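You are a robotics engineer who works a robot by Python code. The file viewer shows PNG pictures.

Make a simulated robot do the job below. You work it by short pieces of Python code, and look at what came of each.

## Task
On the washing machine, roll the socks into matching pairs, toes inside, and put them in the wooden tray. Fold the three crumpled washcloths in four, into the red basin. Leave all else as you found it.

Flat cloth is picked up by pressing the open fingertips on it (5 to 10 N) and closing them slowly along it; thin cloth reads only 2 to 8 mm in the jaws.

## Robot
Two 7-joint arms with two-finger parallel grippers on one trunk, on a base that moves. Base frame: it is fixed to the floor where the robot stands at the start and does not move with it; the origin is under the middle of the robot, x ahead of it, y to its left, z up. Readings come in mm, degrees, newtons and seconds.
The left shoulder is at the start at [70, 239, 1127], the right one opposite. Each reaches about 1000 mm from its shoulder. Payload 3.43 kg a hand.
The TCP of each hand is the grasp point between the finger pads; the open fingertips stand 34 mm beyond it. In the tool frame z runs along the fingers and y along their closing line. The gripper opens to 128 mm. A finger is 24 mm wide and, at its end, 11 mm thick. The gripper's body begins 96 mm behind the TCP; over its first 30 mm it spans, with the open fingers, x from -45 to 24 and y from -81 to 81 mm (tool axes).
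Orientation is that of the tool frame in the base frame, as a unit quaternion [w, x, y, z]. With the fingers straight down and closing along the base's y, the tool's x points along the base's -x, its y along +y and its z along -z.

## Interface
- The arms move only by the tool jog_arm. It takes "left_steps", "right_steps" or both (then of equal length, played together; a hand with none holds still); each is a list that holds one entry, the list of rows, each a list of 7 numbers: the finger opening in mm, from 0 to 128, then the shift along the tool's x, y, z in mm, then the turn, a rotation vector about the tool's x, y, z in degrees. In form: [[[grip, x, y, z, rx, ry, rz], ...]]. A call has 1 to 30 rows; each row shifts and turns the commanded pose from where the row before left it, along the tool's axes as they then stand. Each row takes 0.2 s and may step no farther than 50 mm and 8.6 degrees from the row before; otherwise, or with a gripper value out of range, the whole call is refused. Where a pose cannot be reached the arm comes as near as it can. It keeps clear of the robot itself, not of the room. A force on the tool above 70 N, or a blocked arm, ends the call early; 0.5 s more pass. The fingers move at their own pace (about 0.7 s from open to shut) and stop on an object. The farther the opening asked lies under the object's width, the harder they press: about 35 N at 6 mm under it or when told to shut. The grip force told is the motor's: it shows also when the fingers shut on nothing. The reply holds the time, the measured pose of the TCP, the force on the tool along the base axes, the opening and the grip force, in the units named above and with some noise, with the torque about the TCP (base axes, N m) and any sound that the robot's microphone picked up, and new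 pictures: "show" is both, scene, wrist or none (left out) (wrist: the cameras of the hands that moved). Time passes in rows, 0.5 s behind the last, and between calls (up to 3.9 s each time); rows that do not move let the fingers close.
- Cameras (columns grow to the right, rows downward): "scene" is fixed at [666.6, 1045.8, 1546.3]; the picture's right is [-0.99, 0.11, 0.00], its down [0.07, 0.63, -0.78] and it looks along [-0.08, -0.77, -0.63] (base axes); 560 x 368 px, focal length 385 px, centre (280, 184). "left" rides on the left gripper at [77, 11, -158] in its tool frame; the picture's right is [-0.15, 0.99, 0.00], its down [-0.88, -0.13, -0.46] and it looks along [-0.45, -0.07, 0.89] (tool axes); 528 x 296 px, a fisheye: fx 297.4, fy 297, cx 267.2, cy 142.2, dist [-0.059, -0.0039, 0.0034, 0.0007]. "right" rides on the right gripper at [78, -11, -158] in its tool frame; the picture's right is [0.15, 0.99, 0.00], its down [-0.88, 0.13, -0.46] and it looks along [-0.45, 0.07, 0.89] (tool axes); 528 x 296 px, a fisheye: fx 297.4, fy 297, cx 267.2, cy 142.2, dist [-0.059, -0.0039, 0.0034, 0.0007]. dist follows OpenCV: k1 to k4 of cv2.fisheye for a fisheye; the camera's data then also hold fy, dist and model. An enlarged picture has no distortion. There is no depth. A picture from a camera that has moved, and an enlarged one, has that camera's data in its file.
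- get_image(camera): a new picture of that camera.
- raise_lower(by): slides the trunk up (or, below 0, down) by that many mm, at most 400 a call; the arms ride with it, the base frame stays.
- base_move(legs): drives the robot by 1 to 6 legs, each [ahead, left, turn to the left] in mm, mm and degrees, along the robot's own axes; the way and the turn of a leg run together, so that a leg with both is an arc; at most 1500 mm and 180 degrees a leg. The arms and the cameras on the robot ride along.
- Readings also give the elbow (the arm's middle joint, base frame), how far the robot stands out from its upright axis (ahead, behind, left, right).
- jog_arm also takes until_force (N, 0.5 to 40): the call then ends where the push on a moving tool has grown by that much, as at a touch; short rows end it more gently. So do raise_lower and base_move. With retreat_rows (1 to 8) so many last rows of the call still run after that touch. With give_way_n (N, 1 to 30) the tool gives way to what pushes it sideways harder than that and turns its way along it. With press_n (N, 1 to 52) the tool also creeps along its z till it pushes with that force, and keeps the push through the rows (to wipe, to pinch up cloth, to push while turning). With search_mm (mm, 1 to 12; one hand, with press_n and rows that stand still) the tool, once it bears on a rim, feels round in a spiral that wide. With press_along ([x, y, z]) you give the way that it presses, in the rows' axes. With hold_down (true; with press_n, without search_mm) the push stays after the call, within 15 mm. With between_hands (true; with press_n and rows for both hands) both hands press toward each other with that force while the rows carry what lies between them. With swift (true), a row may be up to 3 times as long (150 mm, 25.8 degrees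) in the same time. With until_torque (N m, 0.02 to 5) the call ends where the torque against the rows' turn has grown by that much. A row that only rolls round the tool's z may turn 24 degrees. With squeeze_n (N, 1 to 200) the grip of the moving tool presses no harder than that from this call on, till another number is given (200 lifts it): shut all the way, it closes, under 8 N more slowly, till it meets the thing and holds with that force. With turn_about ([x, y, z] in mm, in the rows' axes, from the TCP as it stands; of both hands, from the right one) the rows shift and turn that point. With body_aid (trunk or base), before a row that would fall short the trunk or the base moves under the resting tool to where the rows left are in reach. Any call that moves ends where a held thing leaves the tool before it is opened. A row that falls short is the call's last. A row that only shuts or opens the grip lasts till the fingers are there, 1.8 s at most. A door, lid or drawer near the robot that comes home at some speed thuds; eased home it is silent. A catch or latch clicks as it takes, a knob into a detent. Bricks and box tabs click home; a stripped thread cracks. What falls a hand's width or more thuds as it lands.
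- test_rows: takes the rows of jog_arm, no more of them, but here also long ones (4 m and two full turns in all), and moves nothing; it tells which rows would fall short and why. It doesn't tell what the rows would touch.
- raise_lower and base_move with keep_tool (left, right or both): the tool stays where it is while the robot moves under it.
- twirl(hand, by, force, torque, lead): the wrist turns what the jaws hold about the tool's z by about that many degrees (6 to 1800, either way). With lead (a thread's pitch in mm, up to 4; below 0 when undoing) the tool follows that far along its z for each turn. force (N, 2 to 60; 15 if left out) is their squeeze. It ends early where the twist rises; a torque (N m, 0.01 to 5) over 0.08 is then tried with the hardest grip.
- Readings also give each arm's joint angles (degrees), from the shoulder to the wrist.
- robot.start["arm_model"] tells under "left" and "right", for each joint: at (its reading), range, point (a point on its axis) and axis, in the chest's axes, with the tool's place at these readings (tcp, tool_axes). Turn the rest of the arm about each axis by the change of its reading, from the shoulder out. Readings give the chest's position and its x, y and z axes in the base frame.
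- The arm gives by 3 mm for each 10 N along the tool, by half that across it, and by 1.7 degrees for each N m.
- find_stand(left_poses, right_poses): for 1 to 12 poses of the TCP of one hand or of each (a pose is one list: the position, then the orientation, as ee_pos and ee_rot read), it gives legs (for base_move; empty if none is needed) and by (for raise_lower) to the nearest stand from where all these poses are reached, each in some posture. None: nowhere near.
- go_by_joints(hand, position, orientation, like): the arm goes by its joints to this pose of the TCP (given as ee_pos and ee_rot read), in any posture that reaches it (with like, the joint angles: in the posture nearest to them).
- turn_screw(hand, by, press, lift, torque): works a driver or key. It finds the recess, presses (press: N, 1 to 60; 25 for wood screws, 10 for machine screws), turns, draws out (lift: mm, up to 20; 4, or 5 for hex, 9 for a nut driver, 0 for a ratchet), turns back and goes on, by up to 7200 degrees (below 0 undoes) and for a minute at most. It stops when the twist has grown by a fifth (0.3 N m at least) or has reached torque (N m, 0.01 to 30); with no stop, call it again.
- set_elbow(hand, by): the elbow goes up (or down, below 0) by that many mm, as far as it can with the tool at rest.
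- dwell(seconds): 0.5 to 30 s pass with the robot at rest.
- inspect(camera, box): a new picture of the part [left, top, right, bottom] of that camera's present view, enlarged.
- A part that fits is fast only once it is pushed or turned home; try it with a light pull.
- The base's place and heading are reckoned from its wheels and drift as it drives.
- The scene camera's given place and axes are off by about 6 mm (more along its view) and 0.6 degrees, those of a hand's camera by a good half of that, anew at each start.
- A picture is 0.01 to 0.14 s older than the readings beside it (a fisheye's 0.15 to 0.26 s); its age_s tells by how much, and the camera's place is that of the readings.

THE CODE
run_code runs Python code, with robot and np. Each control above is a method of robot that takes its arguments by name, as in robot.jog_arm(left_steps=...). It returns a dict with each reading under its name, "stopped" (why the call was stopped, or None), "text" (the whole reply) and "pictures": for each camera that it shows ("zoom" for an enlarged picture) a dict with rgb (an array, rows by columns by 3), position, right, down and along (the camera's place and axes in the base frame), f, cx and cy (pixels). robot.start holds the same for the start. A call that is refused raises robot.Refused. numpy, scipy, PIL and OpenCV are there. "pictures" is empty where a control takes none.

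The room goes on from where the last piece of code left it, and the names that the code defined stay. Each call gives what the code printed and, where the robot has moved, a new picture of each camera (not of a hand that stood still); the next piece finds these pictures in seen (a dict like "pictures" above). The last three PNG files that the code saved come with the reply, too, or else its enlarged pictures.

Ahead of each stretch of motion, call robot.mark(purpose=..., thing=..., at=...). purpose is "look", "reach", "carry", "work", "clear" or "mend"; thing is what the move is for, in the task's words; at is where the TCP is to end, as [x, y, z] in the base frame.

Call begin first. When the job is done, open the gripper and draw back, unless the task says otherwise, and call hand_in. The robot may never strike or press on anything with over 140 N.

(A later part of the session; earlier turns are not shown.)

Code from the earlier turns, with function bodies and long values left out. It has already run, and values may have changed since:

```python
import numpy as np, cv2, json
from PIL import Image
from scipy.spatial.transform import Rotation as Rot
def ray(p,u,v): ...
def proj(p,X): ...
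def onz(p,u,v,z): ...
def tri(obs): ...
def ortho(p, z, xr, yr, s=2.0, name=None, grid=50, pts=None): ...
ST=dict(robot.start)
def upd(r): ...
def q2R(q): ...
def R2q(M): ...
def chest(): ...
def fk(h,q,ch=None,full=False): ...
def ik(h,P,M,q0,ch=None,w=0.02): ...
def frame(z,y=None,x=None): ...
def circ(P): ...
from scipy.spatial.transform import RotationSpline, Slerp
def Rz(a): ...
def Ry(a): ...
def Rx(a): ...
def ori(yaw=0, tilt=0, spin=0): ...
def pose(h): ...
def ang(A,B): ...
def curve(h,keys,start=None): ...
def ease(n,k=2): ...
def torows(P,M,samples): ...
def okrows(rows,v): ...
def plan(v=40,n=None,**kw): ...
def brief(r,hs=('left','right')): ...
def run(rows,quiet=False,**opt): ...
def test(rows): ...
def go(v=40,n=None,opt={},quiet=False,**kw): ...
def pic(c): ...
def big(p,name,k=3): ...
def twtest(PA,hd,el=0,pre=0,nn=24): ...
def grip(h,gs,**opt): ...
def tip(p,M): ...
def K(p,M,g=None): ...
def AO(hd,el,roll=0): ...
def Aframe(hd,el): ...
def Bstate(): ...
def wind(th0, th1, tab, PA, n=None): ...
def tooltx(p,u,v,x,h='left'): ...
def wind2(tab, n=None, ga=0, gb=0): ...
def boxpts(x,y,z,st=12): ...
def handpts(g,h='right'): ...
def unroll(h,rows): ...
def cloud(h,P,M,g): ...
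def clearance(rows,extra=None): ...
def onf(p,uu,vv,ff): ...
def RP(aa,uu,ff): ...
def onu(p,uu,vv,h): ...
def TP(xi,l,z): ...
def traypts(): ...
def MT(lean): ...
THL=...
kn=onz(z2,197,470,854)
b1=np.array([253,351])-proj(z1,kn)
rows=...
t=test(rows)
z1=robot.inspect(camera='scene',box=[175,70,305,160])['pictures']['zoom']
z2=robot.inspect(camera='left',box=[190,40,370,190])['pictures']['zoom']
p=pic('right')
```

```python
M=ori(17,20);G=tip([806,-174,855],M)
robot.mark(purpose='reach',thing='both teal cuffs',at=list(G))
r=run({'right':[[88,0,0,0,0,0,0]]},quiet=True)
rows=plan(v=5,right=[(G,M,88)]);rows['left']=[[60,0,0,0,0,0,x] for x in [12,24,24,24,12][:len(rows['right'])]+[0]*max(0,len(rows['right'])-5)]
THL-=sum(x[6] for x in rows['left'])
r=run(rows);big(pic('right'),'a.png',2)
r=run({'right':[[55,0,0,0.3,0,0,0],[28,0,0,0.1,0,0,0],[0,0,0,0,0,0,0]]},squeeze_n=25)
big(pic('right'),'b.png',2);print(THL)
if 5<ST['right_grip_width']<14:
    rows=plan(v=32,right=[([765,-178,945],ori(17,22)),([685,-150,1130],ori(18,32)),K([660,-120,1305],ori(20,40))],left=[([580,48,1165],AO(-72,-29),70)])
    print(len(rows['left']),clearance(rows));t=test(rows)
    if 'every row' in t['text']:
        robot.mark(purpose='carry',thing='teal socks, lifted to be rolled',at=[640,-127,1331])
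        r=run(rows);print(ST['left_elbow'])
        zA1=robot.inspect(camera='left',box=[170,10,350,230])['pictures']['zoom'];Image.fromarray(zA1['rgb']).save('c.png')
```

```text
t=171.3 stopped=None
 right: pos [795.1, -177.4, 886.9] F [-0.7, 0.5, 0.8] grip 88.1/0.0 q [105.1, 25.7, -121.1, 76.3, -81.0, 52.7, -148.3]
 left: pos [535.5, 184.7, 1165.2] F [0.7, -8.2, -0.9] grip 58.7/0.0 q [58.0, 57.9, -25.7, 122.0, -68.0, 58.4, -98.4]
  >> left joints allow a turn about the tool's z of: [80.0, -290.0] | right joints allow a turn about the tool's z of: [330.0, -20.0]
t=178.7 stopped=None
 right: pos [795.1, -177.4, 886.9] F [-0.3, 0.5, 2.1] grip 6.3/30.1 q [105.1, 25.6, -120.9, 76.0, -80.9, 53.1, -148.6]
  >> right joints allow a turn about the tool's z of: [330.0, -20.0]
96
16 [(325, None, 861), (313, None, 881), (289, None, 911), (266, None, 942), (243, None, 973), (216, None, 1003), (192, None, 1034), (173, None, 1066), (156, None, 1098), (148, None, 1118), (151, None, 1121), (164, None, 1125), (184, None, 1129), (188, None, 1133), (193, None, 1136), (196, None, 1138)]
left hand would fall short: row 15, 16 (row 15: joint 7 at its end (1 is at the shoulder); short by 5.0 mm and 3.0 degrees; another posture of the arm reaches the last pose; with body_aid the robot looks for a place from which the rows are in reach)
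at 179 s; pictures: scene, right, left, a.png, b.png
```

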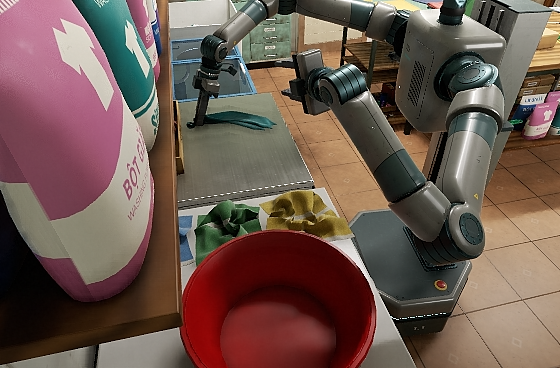

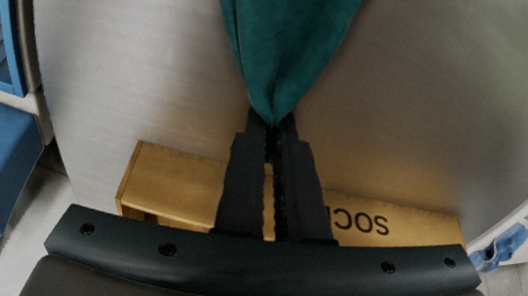

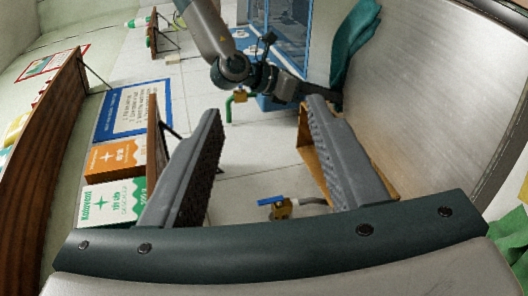

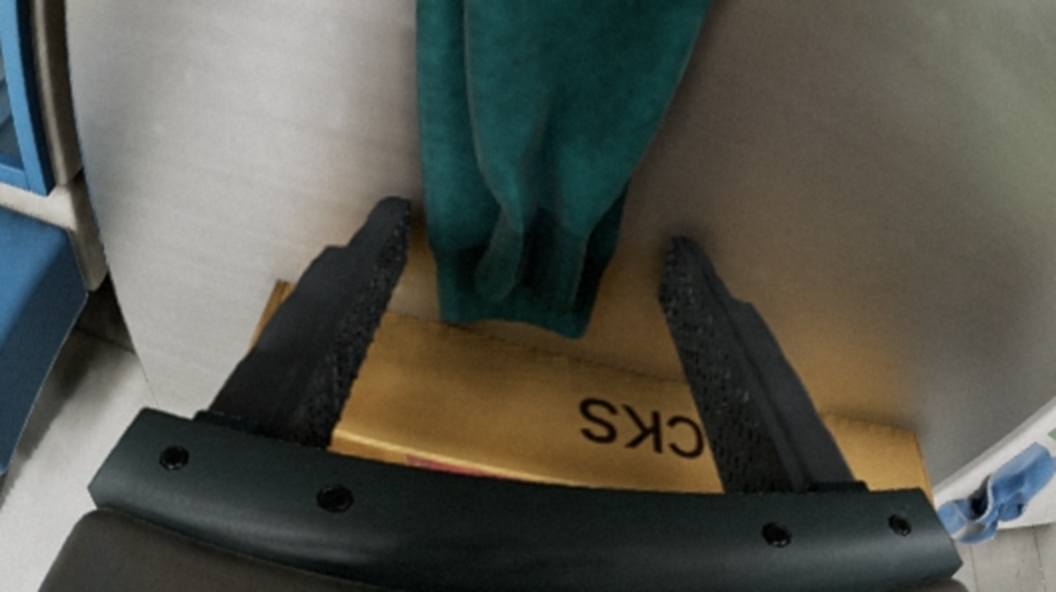

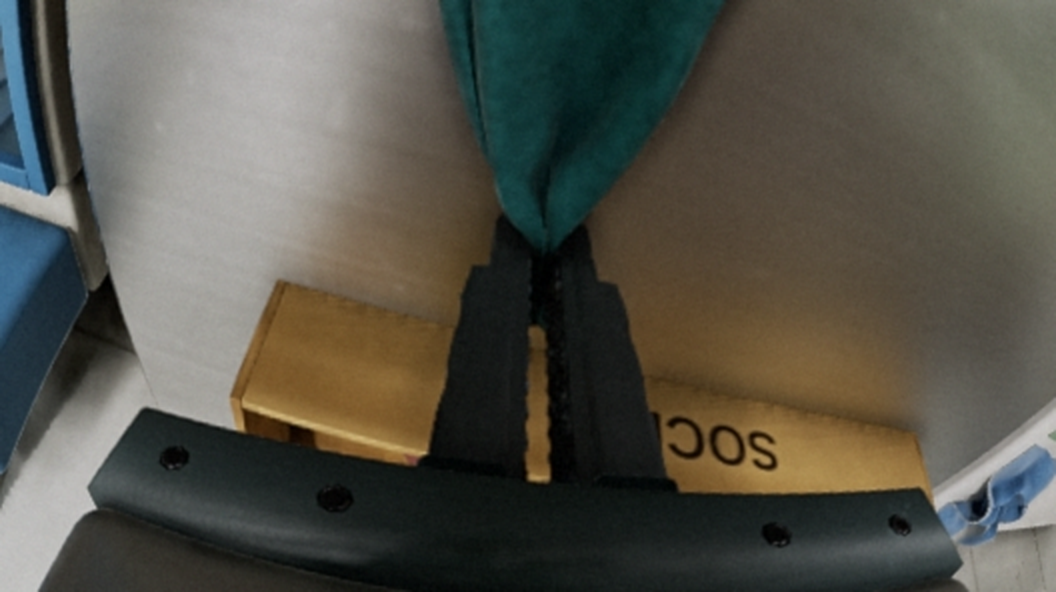

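```python
for hd,th,PP in((-68,4,[575,35,1160]),(-66,8,[572,35,1160]),(-64,12,[570,35,1160])):
    rows=plan(v=32,right=[([765,-178,945],ori(17,22)),([685,-150,1130],ori(18,32)),K([660,-120,1305],ori(22,40))],left=[(PP,AO(hd,-28,th),70)])
    t=test(rows)
    if 'every row' in t['text']: break
if 'every row' in t['text']:
    print(hd,th)
    robot.mark(purpose='carry',thing='teal socks, lifted to be rolled',at=[640,-127,1331])
    r=run(rows);print(ST['left_elbow'])
    zA1=robot.inspect(camera='left',box=[170,10,350,230])['pictures']['zoom'];Image.fromarray(zA1['rgb']).save('c.png')
    z1=robot.inspect(camera='scene',box=[200,0,300,100])['pictures']['zoom'];Image.fromarray(z1['rgb']).save('b.png')
```

```text
every row is in reach
-68 4
t=183.0 stopped=None
 right: pos [637.3, -127.9, 1329.9] F [-1.0, 0.2, -0.1] grip 6.3/30.0 q [143.1, 33.6, -106.5, 94.3, -70.4, 69.4, -140.8]
 left: pos [575.7, 35.4, 1160.6] F [0.4, -7.3, -1.0] grip 70.6/0.0 q [73.4, 35.4, -40.1, 119.8, -94.4, 70.3, -165.4]
  >> left joints allow a turn about the tool's z of: [0.0, -340.0] | right joints allow a turn about the tool's z of: [330.0, -30.0]
[423.0, 471.0, 1048.0]
at 183 s; pictures: scene, right, left, c.png, b.png
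```

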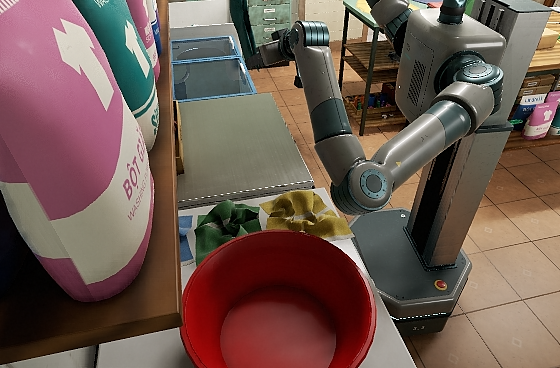

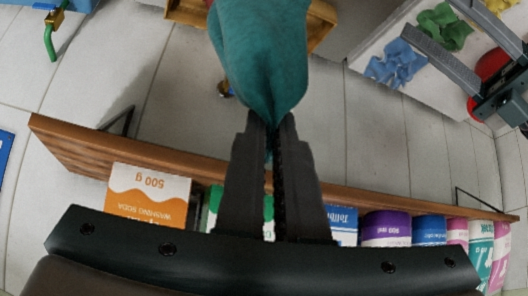

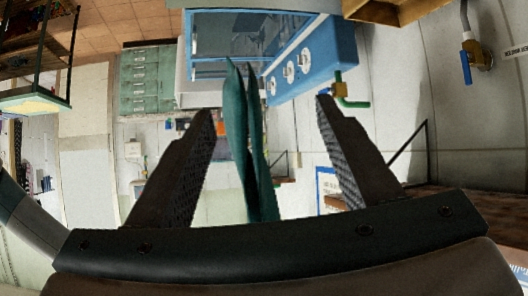

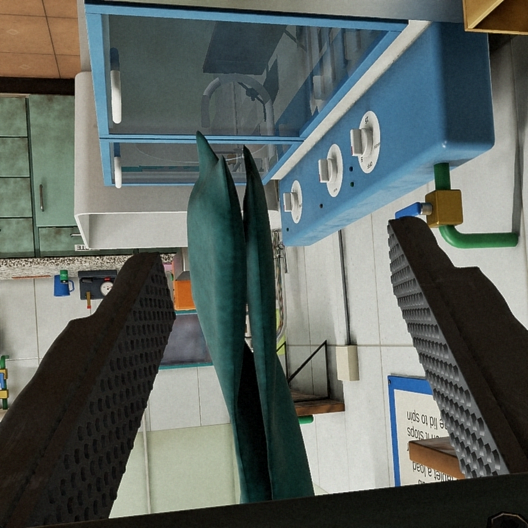

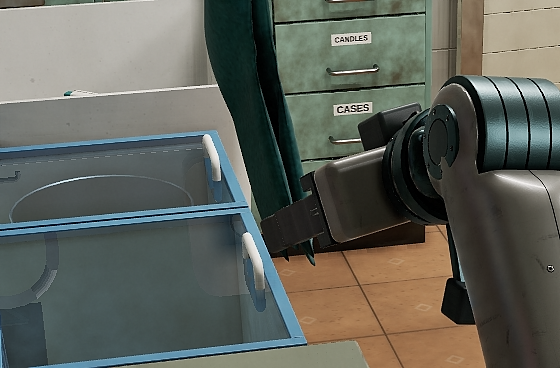

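```python
Pa,Ma=pose('left')
z1=robot.inspect(camera='scene',box=[235,40,285,80])['pictures']['zoom']
for sx in(12,-12):
    for yy in (35.3,46): print(sx,yy,proj(z1,Pa+34*Ma[:,2]+yy*Ma[:,1]+sx*Ma[:,0]).round())
z2=robot.inspect(camera='left',box=[190,35,290,135])['pictures']['zoom']
```

```text
12 35.3 [260. 244.]
12 46 [228. 253.]
-12 35.3 [236. 162.]
-12 46 [204. 171.]
at 183 s; pictures: 302_zoom.png, 303_zoom.png
```

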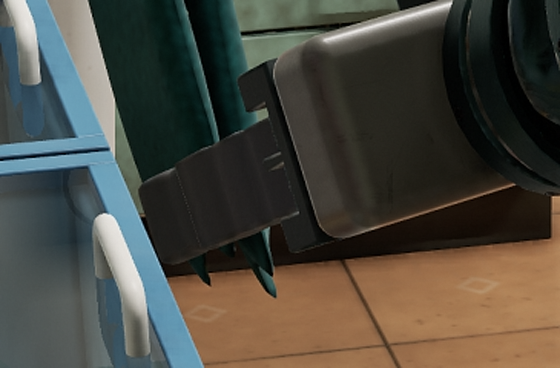

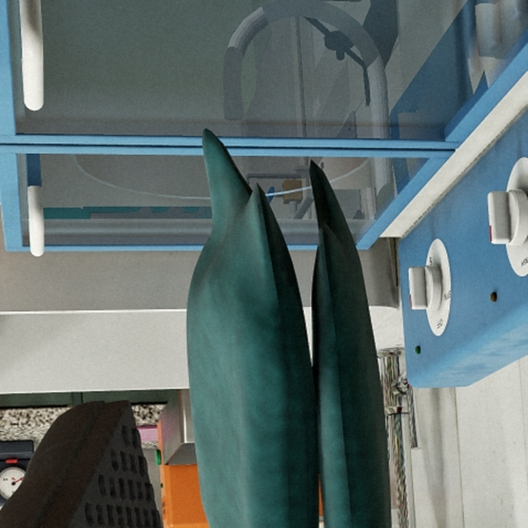

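```python
bx,by=-65,13
T={}
for nm,s_,l_ in(('near low',(276,297),(206,129)),('far low',(210,285),(311,160)),('near up',(254,266),(258,183))):
    T[nm]=tri([(z1,s_[0]-bx,s_[1]-by),(z2,*l_)]);print(nm,T[nm])
Pb,Mb=pose('right');print(Pb+34*Mb[:,2])
zB1=z2
```

```text
near low (array([ 583.9,  -95.1, 1066.4]), [0.8, 0.8])
far low (array([ 606. ,  -93.1, 1072.6]), [0.6, 0.6])
near up (array([ 591.8,  -86.2, 1080.6]), [1.3, 1.3])
[ 657.70829882 -119.71409679 1303.96754296]
at 183 s; pictures: none, as the robot has not moved
```

```python
Mg=AO(-70,-32,3);PA0=np.array([596,-93,1097.])-31*Mg[:,2];print(PA0)
robot.mark(purpose='reach',thing='teal toes',at=list(PA0))
rows=plan(v=22,left=[(PA0-40*Mg[:,2],Mg,66),(PA0,Mg,60)]);t=test(rows)
if 'every row' in t['text']:
    r=run(rows)
    z2=robot.inspect(camera='left',box=[170,10,350,230])['pictures']['zoom']
    z1=robot.inspect(camera='scene',box=[225,35,285,85])['pictures']['zoom']
```

```text
[ 587.00846453  -68.29595932 1113.42749719]
every row is in reach
t=185.1 stopped=None
 left: pos [586.3, -68.8, 1112.6] F [0.3, -6.5, -0.7] grip 59.7/0.0 q [74.4, 23.5, -49.7, 115.1, -104.6, 70.1, -163.2]
  >> left joints allow a turn about the tool's z of: [10.0, -350.0]
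at 185 s; pictures: scene, left, 306_zoom.png, 307_zoom.png
```

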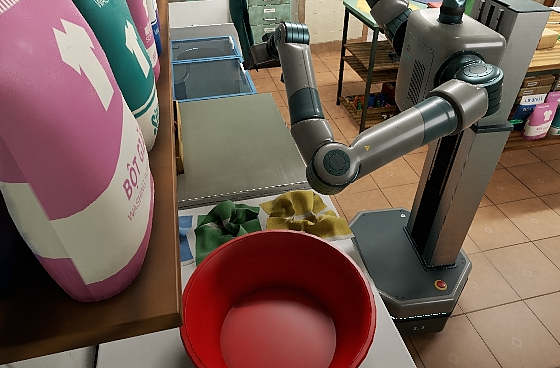

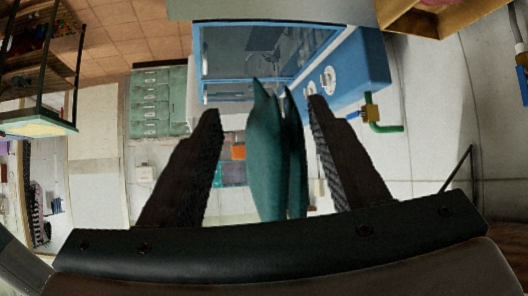

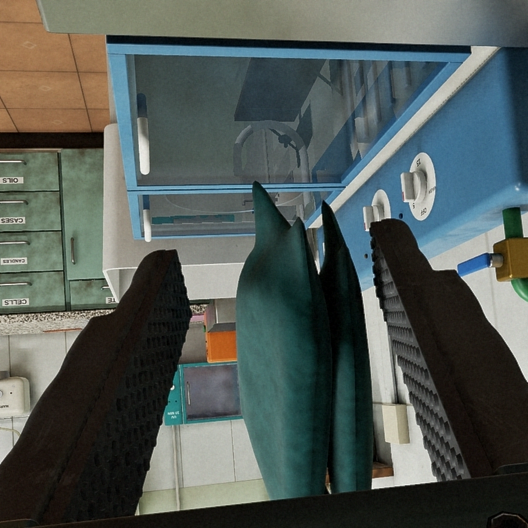

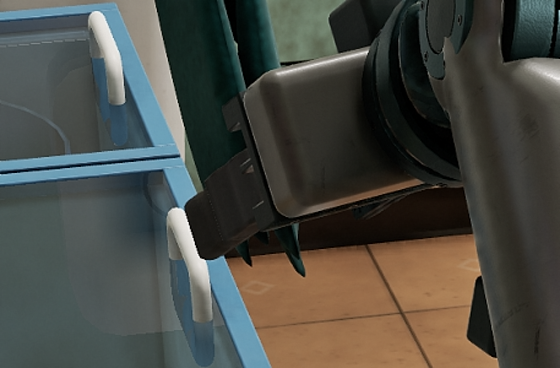

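```python
Pa,Ma=pose('left')
for nm,p1,p2 in(('near low',(206,129),(256,181)),('near up',(258,183),(298,217)),('far low',(311,160),(325,201))):
    X,e=tri([(zB1,*p1),(z2,*p2)]);print(nm,X,e,'tool',(Ma.T@(X-Pa)).round())
for nm in T: print(nm,'scene-based tool',(Ma.T@(T[nm][0]-Pa)).round(),proj(z2,T[nm][0]).round())
```

```text
near low [ 563.5   -6.8 1094.7] [0.4, 0.4] tool [ 50.   2. -46.]
near up [ 573.6  -15.6 1099.4] [1.0, 1.0] tool [ 40.   8. -39.]
far low [ 589.9  -40.2 1088.2] [0.4, 0.4] tool [34. 15. -9.]
near low scene-based tool [ 27. -10.  45.] [240. 186.]
far low scene-based tool [18. 11. 46.] [309. 203.]
near up scene-based tool [17.  0. 32.] [275. 221.]
at 185 s; pictures: none, as the robot has not moved
```

```python
def an(p,a_,b_): return np.degrees(np.arccos(ray(p,*a_)[1]@ray(p,*b_)[1]))
print('obs',an(zB1,(206,129),(311,160)),an(z2,(256,181),(325,201)))
def an2(p,A,B):
    o=np.array(p['position']);a_=(A-o)/np.linalg.norm(A-o);b_=(B-o)/np.linalg.norm(B-o);return np.degrees(np.arccos(a_@b_))
for dy in(-40,-20,0,20,40):
    Q=[]
    for nm,px in(('near low',(206,129)),('far low',(311,160))):
        o,d=ray(zB1,*px);y=T[nm][0][1]+dy;Q.append(o+d*(y-o[1])/d[1])
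    print(dy,round(an2(z2,*Q),2),proj(z2,Q[0]).round(),proj(z2,Q[1]).round())
print(zB1['position'],z2['position'])
for sx in(12,-12): print(proj(z1,Pa+34*Ma[:,2]+41*Ma[:,1]+sx*Ma[:,0]).round())
print([proj(z1,T[k][0]).round() for k in T])
```

```text
obs 4.1096377203974095 6.318570215092072
-40 5.85 [238. 182.] [302. 199.]
-20 6.01 [239. 183.] [305. 200.]
0 6.2 [241. 183.] [309. 201.]
20 6.44 [243. 183.] [314. 202.]
40 6.75 [246. 184.] [320. 203.]
[ 514.8  200.9 1164.8] [ 533.    98.4 1129.3]
[252. 252.]
[235. 194.]
[array([365., 266.]), array([313., 256.]), array([347., 242.])]
at 185 s; pictures: none, as the robot has not moved
```

```python
r=run({'left':[[35,0,0,0.1,0,0,0],[12,0,0,0.1,0,0,0],[0,0,0,0,0,0,0]]},squeeze_n=25)
b=Bstate();print(b);Pa,Ma=pose('left');d0=b['d']
if 2.5<ST['left_grip_width']<8:
    tab=[[0,*Pa,3,b['hd'],b['el'],b['lat'],d0,b['f'],22,40],
         [90,594,-66,1116,90,-72,-22,b['lat']+12,d0-5,b['f']-2,20,48],
         [180,606,-62,1120,180,-73,-12,b['lat']+20,d0-42,32,18,55],
         [255,620,-58,1124,255,-74,-8,b['lat']+16,d0-72,30,18,61]]
    rows=wind2(tab);print(len(rows['left']));t=test(rows)
    if 'every row' in t['text']:
        robot.mark(purpose='work',thing='roll the teal socks',at=[620,-58,1124])
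        r=run(rows);print(ST['left_elbow'],Bstate())
        big(pic('left'),'a.png',2);big(pic('right'),'b.png',2)
        z1=robot.inspect(camera='scene',box=[205,0,305,90])['pictures']['zoom'];Image.fromarray(z1['rgb']).save('c.png')
```

```text
t=187.9 stopped=None
 left: pos [587.0, -68.6, 1112.5] F [0.6, -6.7, -0.9] grip 4.0/21.1 q [74.5, 23.5, -49.7, 114.9, -104.6, 70.1, -163.3]
  >> left joints allow a turn about the tool's z of: [10.0, -350.0]
{'hd': np.float64(-69.9), 'el': np.float64(-32.1), 'lat': 24, 'd': 201, 'f': 49}
33
every row is in reach
t=193.7 stopped=stopped in row 4 (left hand): the arm was blocked (forearm on something outside); the commanded pose is now the measured one
 left: pos [600.6, -57.7, 1129.1] F [0.5, -8.6, -1.5] grip 4.0/21.5 q [56.4, 15.0, -28.5, 115.1, -109.3, 71.3, -39.5]
 right: pos [604.8, -52.5, 1324.2] F [-0.1, 0.9, 1.2] grip 6.3/30.4 q [146.9, 28.9, -108.3, 107.2, -85.6, 59.6, -115.7]
  >> left joints allow a turn about the tool's z of: [140.0, -220.0] | right joints allow a turn about the tool's z of: [300.0, -50.0] | the left forearm leant on something, up to 118 N | hardest press of base, trunk or arm so far: 68 N | stops so far: 1 | stopped in row 4 (left hand): the arm was blocked (forearm on something outside); the commanded pose is now the measured one
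[433.0, 335.0, 920.0] {'hd': np.float64(-71.8), 'el': np.float64(-15.5), 'lat': 35, 'd': 167, 'f': 33}
at 194 s; hardest press of base, trunk or arm so far: 68 N; pictures: scene, right, left, a.png, b.png, c.png
```

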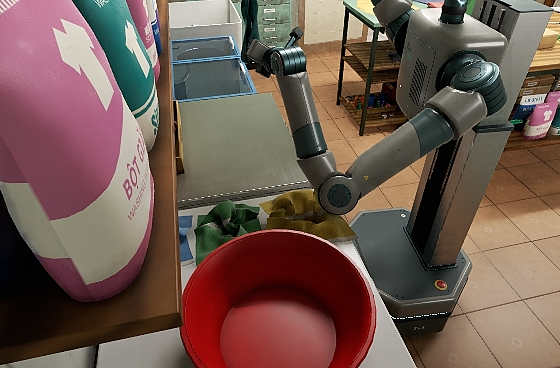

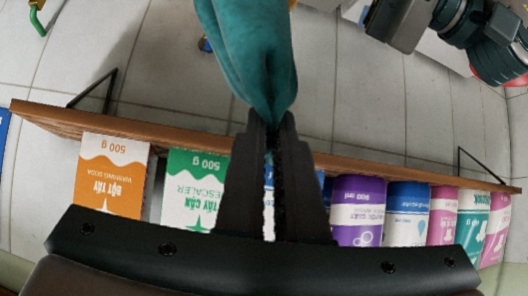

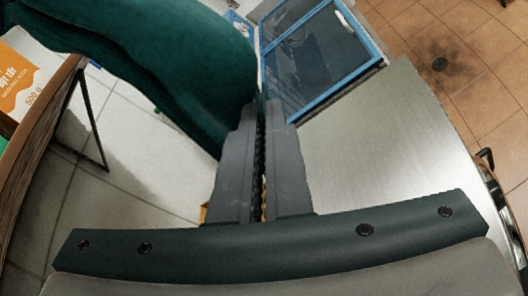

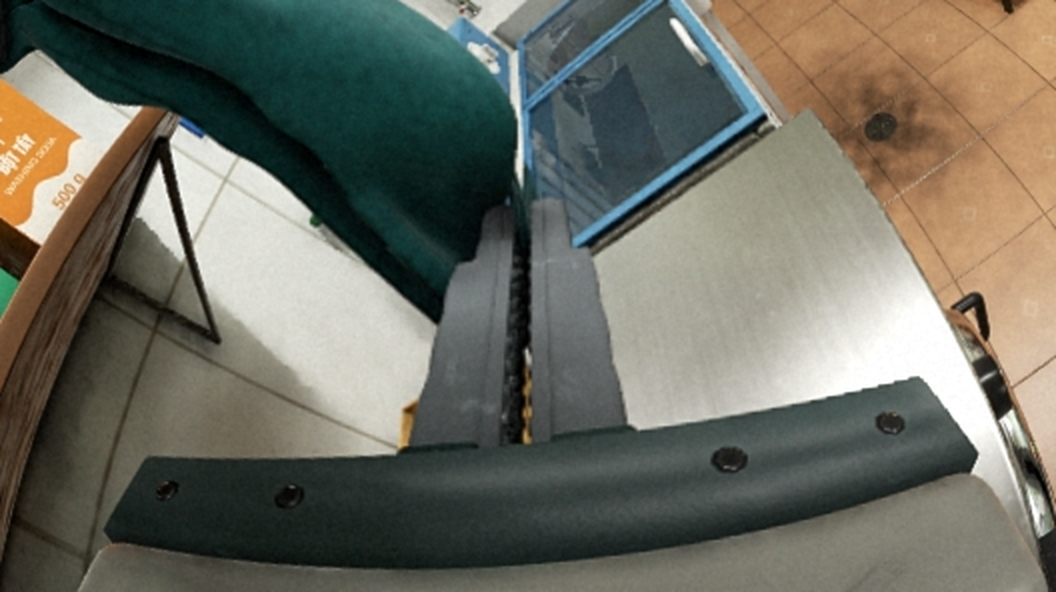

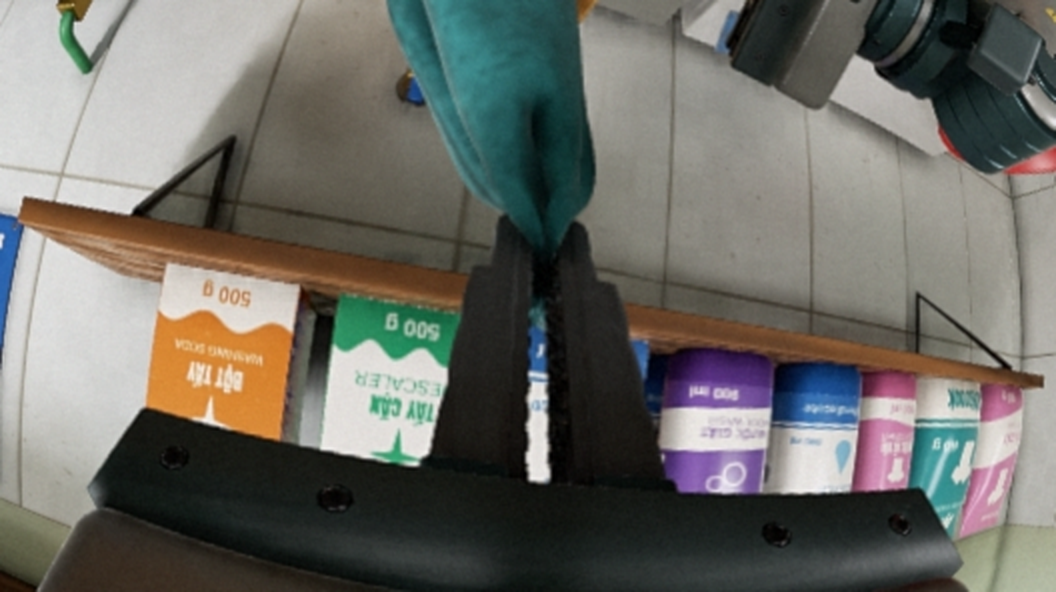

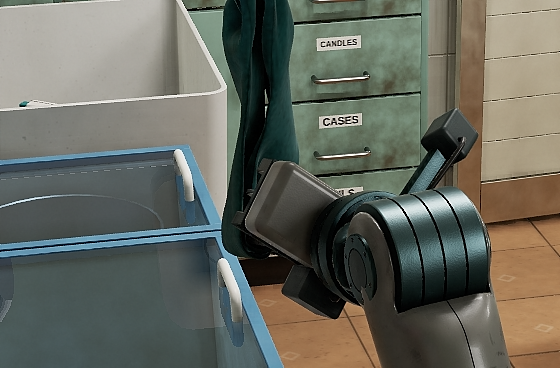

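```python
robot.mark(purpose='mend',thing='left elbow clear of the white machine',at=list(pose('left')[0]))
r=upd(robot.set_elbow(hand='left',by=300));brief(r);print(ST['left_elbow'],Bstate())
def theta():
    Pa,Ma=pose('left');a_=Ma[:,2];hd=np.degrees(np.arctan2(a_[1],a_[0]));el=np.degrees(np.arcsin(a_[2]))
    D=AO(hd,el).T@Ma;return -np.degrees(np.arctan2(D[1,0],D[0,0]))%360
print(theta())
z1=robot.inspect(camera='scene',box=[240,160,380,260])
z2=robot.inspect(camera='left',box=[120,0,340,200])
```

```text
t=196.7 stopped=None
 left: pos [603.1, -57.9, 1127.7] F [0.6, -8.3, -1.1] grip 4.0/21.4 q [104.8, 37.9, -99.1, 115.4, -100.2, 11.2, -16.8]
 right: pos [608.3, -51.7, 1324.7] F [-0.1, 1.5, 0.2] grip 6.3/30.1 q [147.2, 29.0, -108.3, 107.6, -85.7, 59.6, -115.4]
  >> the left forearm leant on something, up to 58 N | hardest press of base, trunk or arm so far: 68 N | stops so far: 1
[417.0, 477.0, 1216.0] {'hd': np.float64(-72.0), 'el': np.float64(-15.5), 'lat': 36, 'd': 169, 'f': 34}
141.9667874550024
at 197 s; hardest press of base, trunk or arm so far: 68 N; pictures: scene, 318_zoom.png, 319_zoom.png
```

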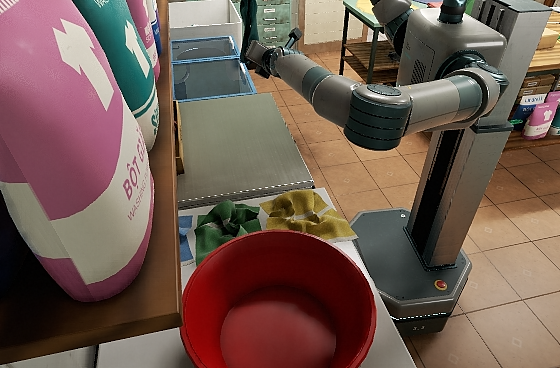

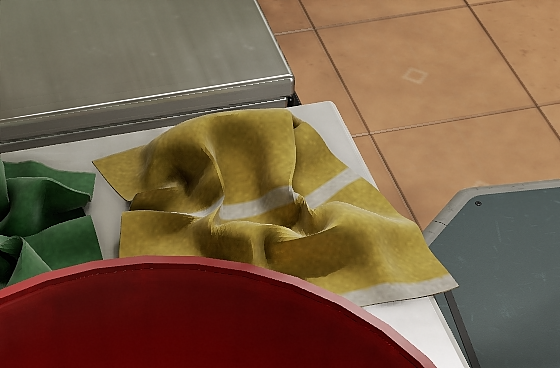

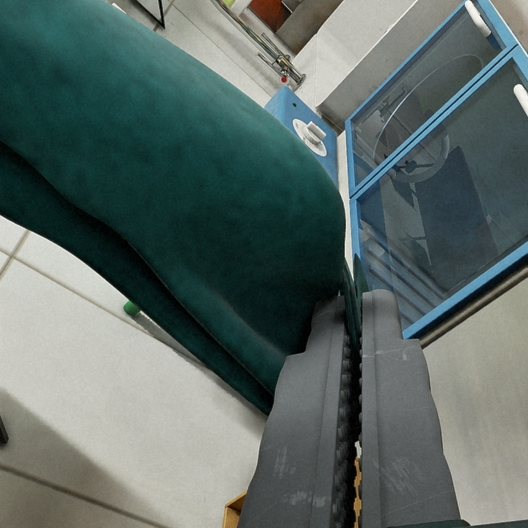

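```python
def guarded(rows,chunk=8,zmin=1075):
    n=len(rows['left']);i=0
    while i<n:
        r=run({h:x[i:i+chunk] for h,x in rows.items()},quiet=True);i+=chunk
        print(i,ST['left_elbow'],ST['left_joint angles'],ST['left_force'],ST['right_force'])
        if r['stopped']: return False
        if i<n and ST['left_elbow'][2]<zmin:
            print('elbow low, stop');return False
    return True
b=Bstate();Pa,Ma=pose('left')
tab=[[142,*Pa,142,b['hd'],b['el'],b['lat'],b['d'],b['f'],19,52],
     [200,615,-58,1136,200,-73,-11,42,150,32,18,57],
     [255,630,-56,1145,255,-74,-9,38,129,30,18,61]]
rows=wind2(tab);print(len(rows['left']));t=test(rows)
if 'every row' in t['text']:
    robot.mark(purpose='work',thing='roll the teal socks',at=[630,-56,1145])
    guarded(rows);print(Bstate(),theta())
    big(pic('left'),'a.png',2);big(pic('right'),'b.png',2)
    z1=robot.inspect(camera='scene',box=[205,0,305,90])['pictures']['zoom'];Image.fromarray(z1['rgb']).save('c.png')
```

```text
16
every row is in reach
8 [423.0, 479.0, 1176.0] [97.7, 38.3, -91.6, 113.0, -90.5, 11.9, 25.8] [0.5, -8.8, -0.9] [-0.2, 0.6, 0.9]
16 [425.0, 477.0, 1176.0] [97.4, 37.9, -91.9, 109.9, -70.5, 9.6, 61.9] [0.4, -8.9, -0.7] [-0.8, 1.1, 0.9]
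{'hd': np.float64(-74.1), 'el': np.float64(-8.8), 'lat': 37, 'd': 130, 'f': 30} 255.2870259012521
at 202 s; hardest press of base, trunk or arm so far: 68 N; pictures: scene, right, left, a.png, b.png, c.png
```

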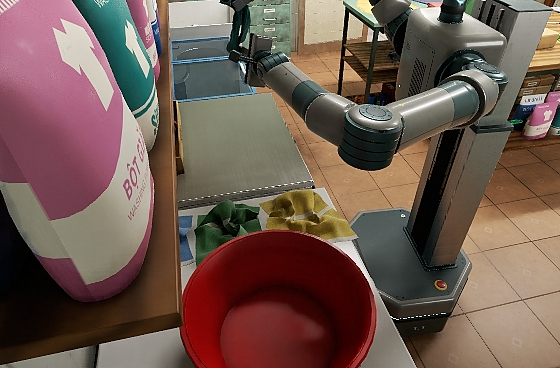

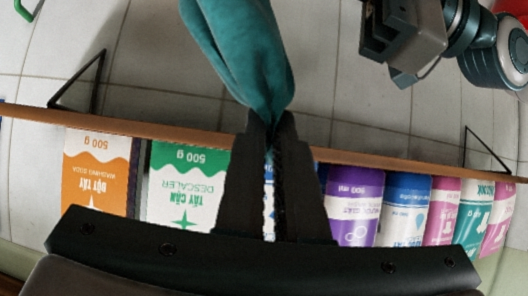

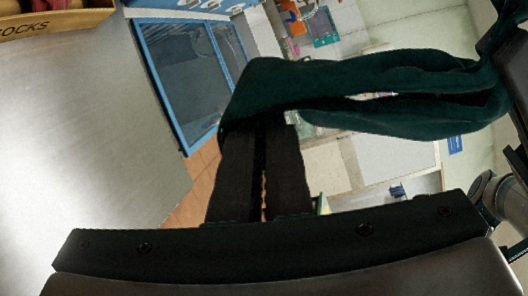

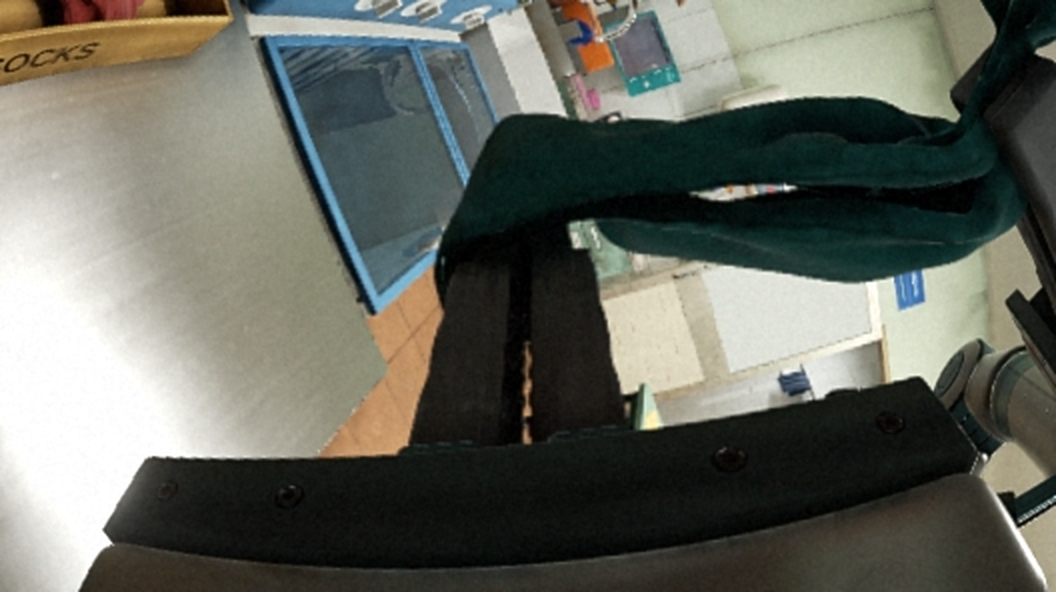

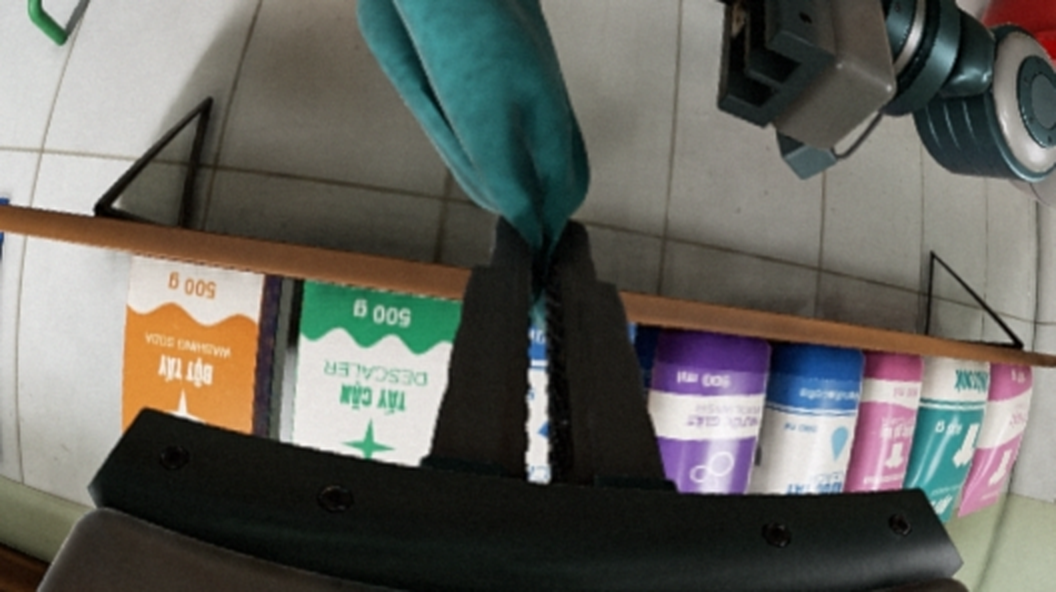

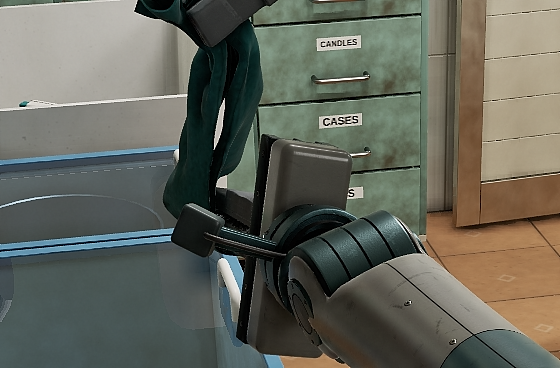

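```python
b=Bstate();Pa,Ma=pose('left')
tab=[[255,*Pa,255,b['hd'],b['el'],b['lat'],b['d'],b['f'],18,61],
     [300,645,-55,1148,300,-75,-7,38,110,28,18,63],
     [345,660,-54,1150,345,-76,-6,26,95,26,18,65]]
rows=wind2(tab);print(len(rows['left']),clearance(rows));t=test(rows)
if 'every row' in t['text']:
    robot.mark(purpose='work',thing='roll the teal socks',at=[660,-54,1150])
    guarded(rows,chunk=14);print(Bstate(),theta())
    big(pic('left'),'a.png',2);big(pic('right'),'b.png',2)
    z1=robot.inspect(camera='scene',box=[195,0,295,90])['pictures']['zoom'];Image.fromarray(z1['rgb']).save('c.png')
```

```text
13 [(50, None, 1071), (46, None, 1074), (44, None, 1078), (43, None, 1076), (38, None, 1076), (36, None, 1077), (34, None, 1080), (34, None, 1084), (38, None, 1081), (43, None, 1074), (49, None, 1068), (52, None, 1066), (54, None, 1065)]
every row is in reach
14 [432.0, 467.0, 1172.0] [96.7, 36.4, -92.1, 102.4, -29.3, 12.1, 109.2] [0.4, -8.6, -0.6] [-1.1, 1.6, 1.5]
{'hd': np.float64(-75.9), 'el': np.float64(-6.3), 'lat': 27, 'd': 95, 'f': 26} 344.9584275771106
at 206 s; hardest press of base, trunk or arm so far: 68 N; pictures: scene, right, left, a.png, b.png, c.png
```

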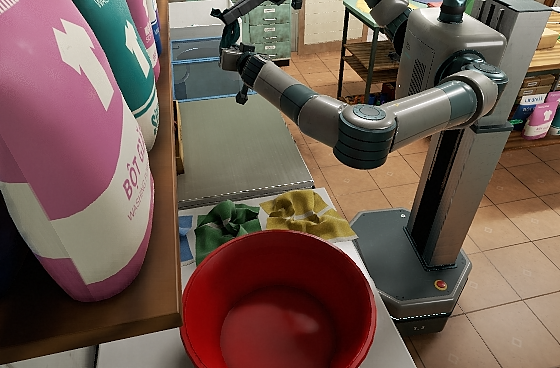

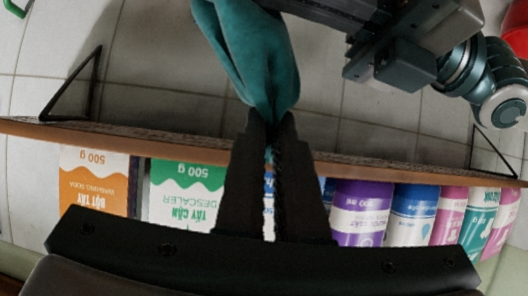

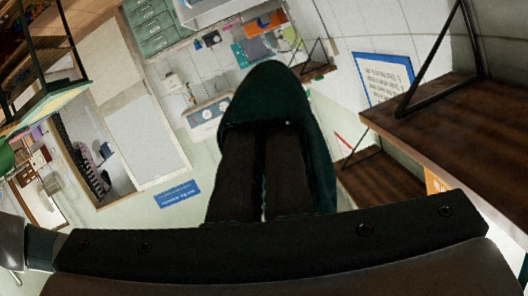

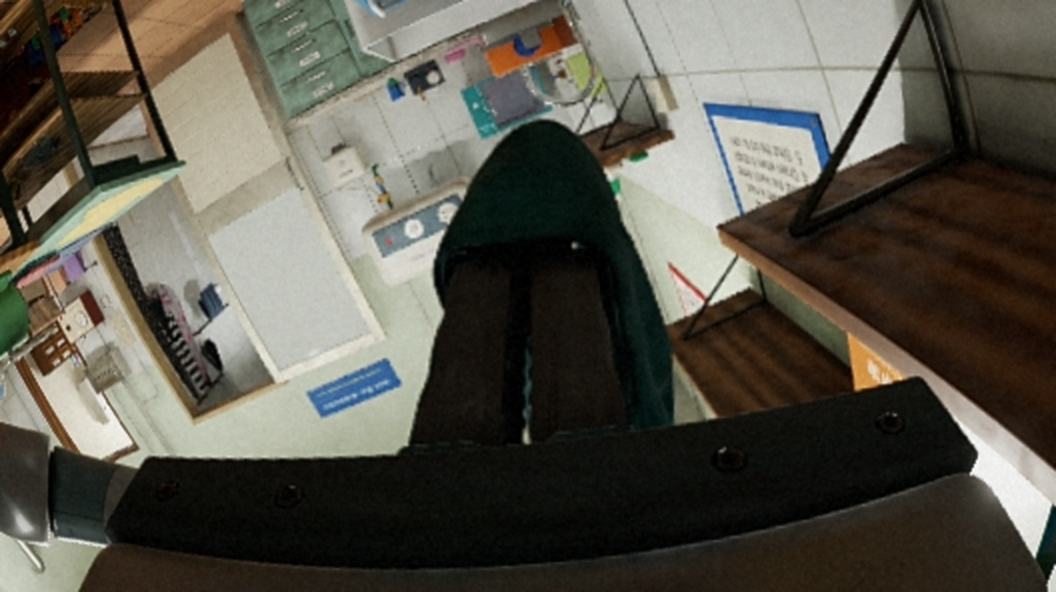

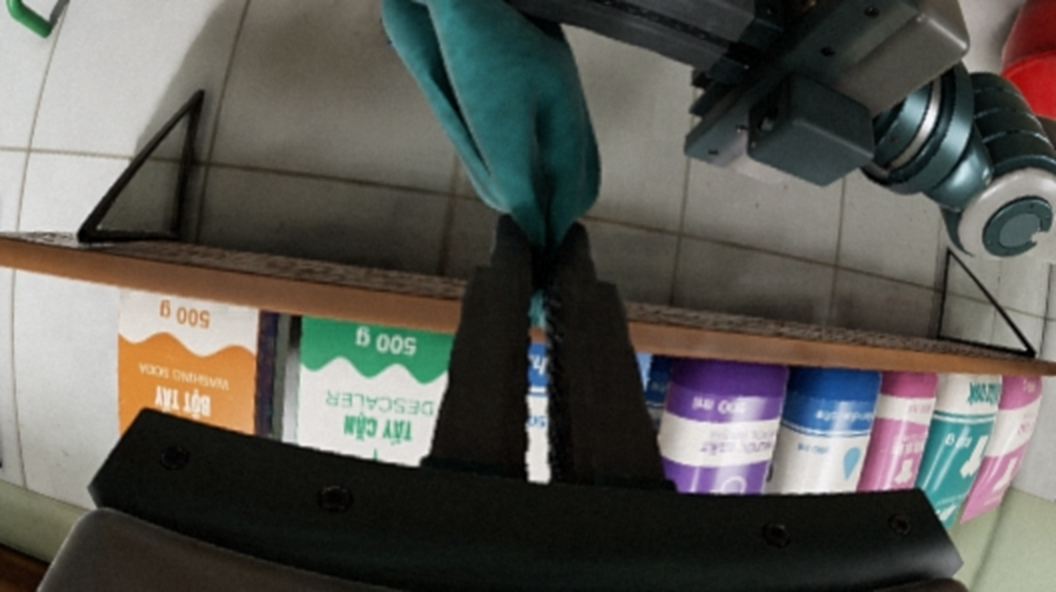

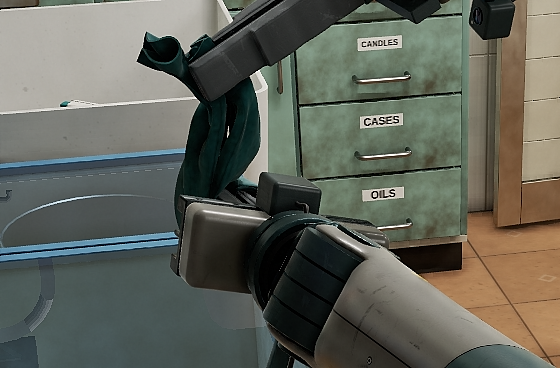

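```python
b=Bstate();Pa,Ma=pose('left')
tab=[[0,*Pa,345,b['hd'],b['el'],b['lat'],b['d'],b['f'],18,65],
     [1,675,-54,1150,395,-76,-5,0,80,20,17,67],
     [1.5,685,-54,1150,417,-76,-5,-14,58,-12,17,70],
     [1.9,688,-54,1150,422,-76,-5,-20,34,-34,17,73]]
rows=wind2(tab);print(len(rows['left']),clearance(rows));t=test(rows)
if 'every row' in t['text']:
    robot.mark(purpose='work',thing='roll the teal socks',at=[688,-54,1150])
    guarded(rows,chunk=16);print(Bstate(),theta())
    big(pic('left'),'a.png',2)
    z2=robot.inspect(camera='right',box=[140,0,360,170])['pictures']['zoom'];Image.fromarray(z2['rgb']).save('b.png')
    z1=robot.inspect(camera='scene',box=[190,10,280,90])['pictures']['zoom'];Image.fromarray(z1['rgb']).save('c.png')
```

```text
14 [(55, None, 1065), (59, None, 1064), (63, None, 1063), (66, None, 1059), (63, None, 1057), (61, None, 1058), (55, None, 1060), (46, None, 1065), (34, None, 1071), (27, None, 1078), (25, None, 1077), (21, None, 1076), (19, None, 1076), (19, None, 1076)]
every row is in reach
16 [437.0, 452.0, 1199.0] [101.7, 33.9, -100.9, 96.9, 9.6, 14.8, 149.4] [-8.4, -13.6, -3.5] [8.2, 5.8, 5.3]
{'hd': np.float64(-76.5), 'el': np.float64(-5.1), 'lat': -17, 'd': 38, 'f': -27} 61.4281682160871
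at 209 s; hardest press of base, trunk or arm so far: 68 N; pictures: scene, right, left, a.png, b.png, c.png
```

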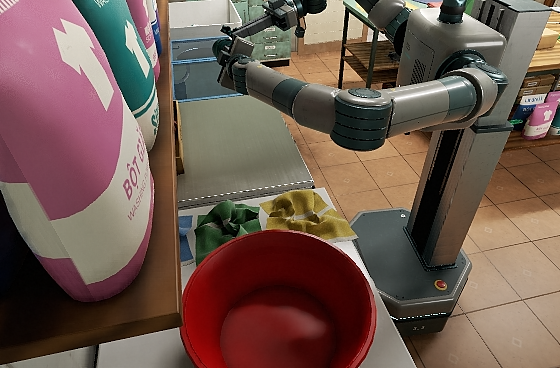

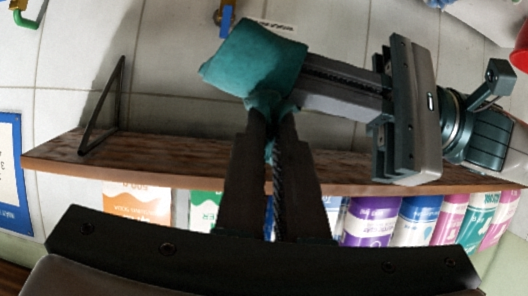

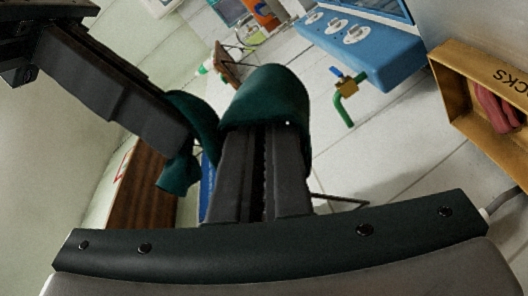

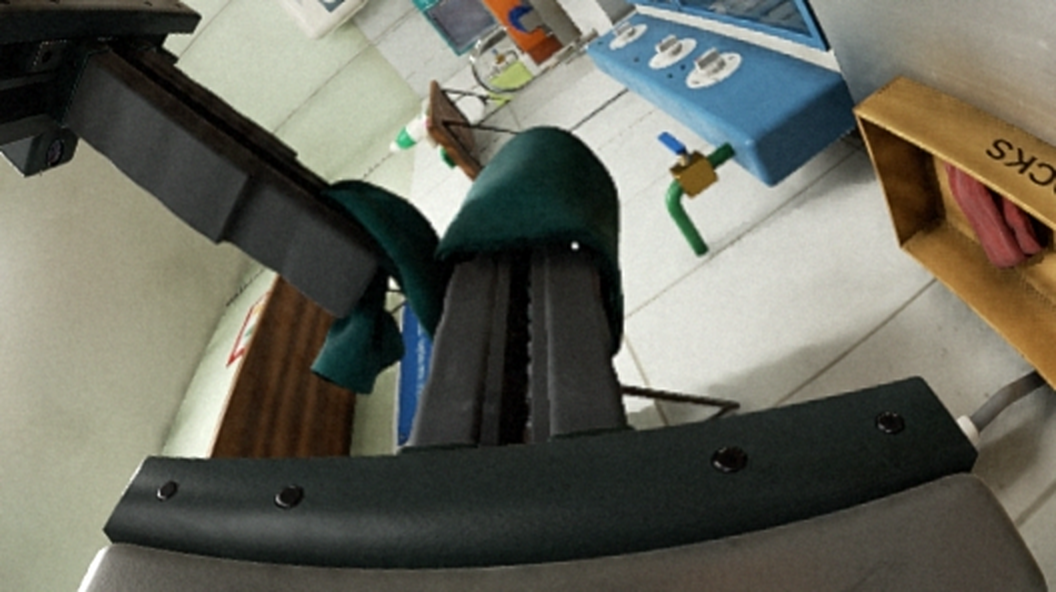

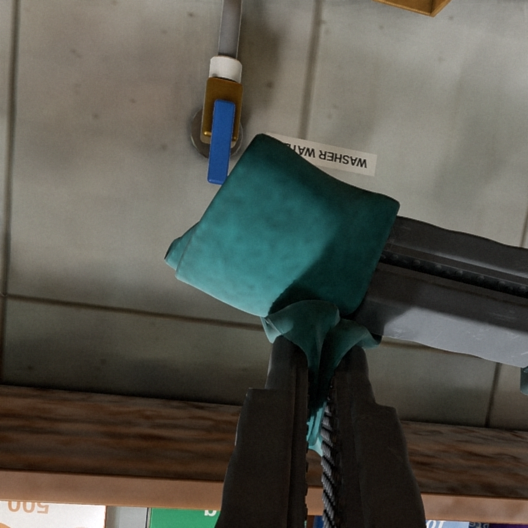

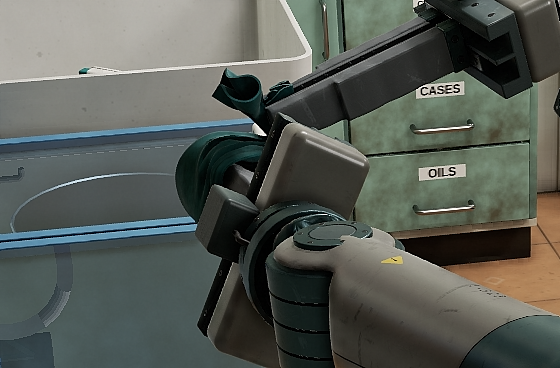

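```python
r=run({'right':[[40,0,0,2,0,0,0],[76,0,0,0,0,0,0]]});brief(r,['left'])
big(pic('left'),'a.png',2)
Pa,Ma=pose('left');b=Bstate();a,u,f=Aframe(b['hd'],b['el'])
MV=frame(-u,x=-a);Pb,Mb=pose('right')
axis=np.array([Pa+t*a for t in np.linspace(-20,65,12)])
mid=Slerp([0,1],Rot.from_matrix([Mb,MV]))
rows=plan(v=32,right=[(Pb+[-8,-14,34],mid(0.2).as_matrix(),84),(RP(52,82,-25),mid(0.7).as_matrix(),88),(RP(52,72,0),MV,88)])
print(len(rows['right']),clearance(rows,axis));t=test(rows)
```

```text
t=210.0 stopped=None
 right: pos [627.1, -78.8, 1192.7] F [-1.7, 1.2, 1.4] grip 76.2/0.1 q [132.7, 34.9, -115.5, 133.1, -143.5, 64.3, -74.5]
  >> right joints allow a turn about the tool's z of: [320.0, -130.0] | hardest press of base, trunk or arm so far: 68 N | stops so far: 1
t=210.0 stopped=None
 left: pos [689.0, -53.4, 1150.1] F [0.5, -9.3, -1.2] grip 3.6/21.6 q [101.7, 34.0, -100.9, 96.2, 9.8, 15.3, 149.5]
  >> right joints allow a turn about the tool's z of: [320.0, -130.0] | hardest press of base, trunk or arm so far: 68 N | stops so far: 1
19 [(21, 48, 1076), (27, 55, 1076), (38, 64, 1076), (45, 70, 1076), (46, 70, 1076), (44, 68, 1076), (42, 65, 1076), (37, 62, 1076), (35, 60, 1076), (38, 58, 1076), (40, 58, 1076), (41, 59, 1076), (42, 60, 1076), (43, 60, 1076), (43, 60, 1076), (44, 59, 1076), (44, 59, 1076), (43, 58, 1076), (42, 58, 1076)]
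every row is in reach
at 210 s; hardest press of base, trunk or arm so far: 68 N; pictures: scene, right, left, a.png
```

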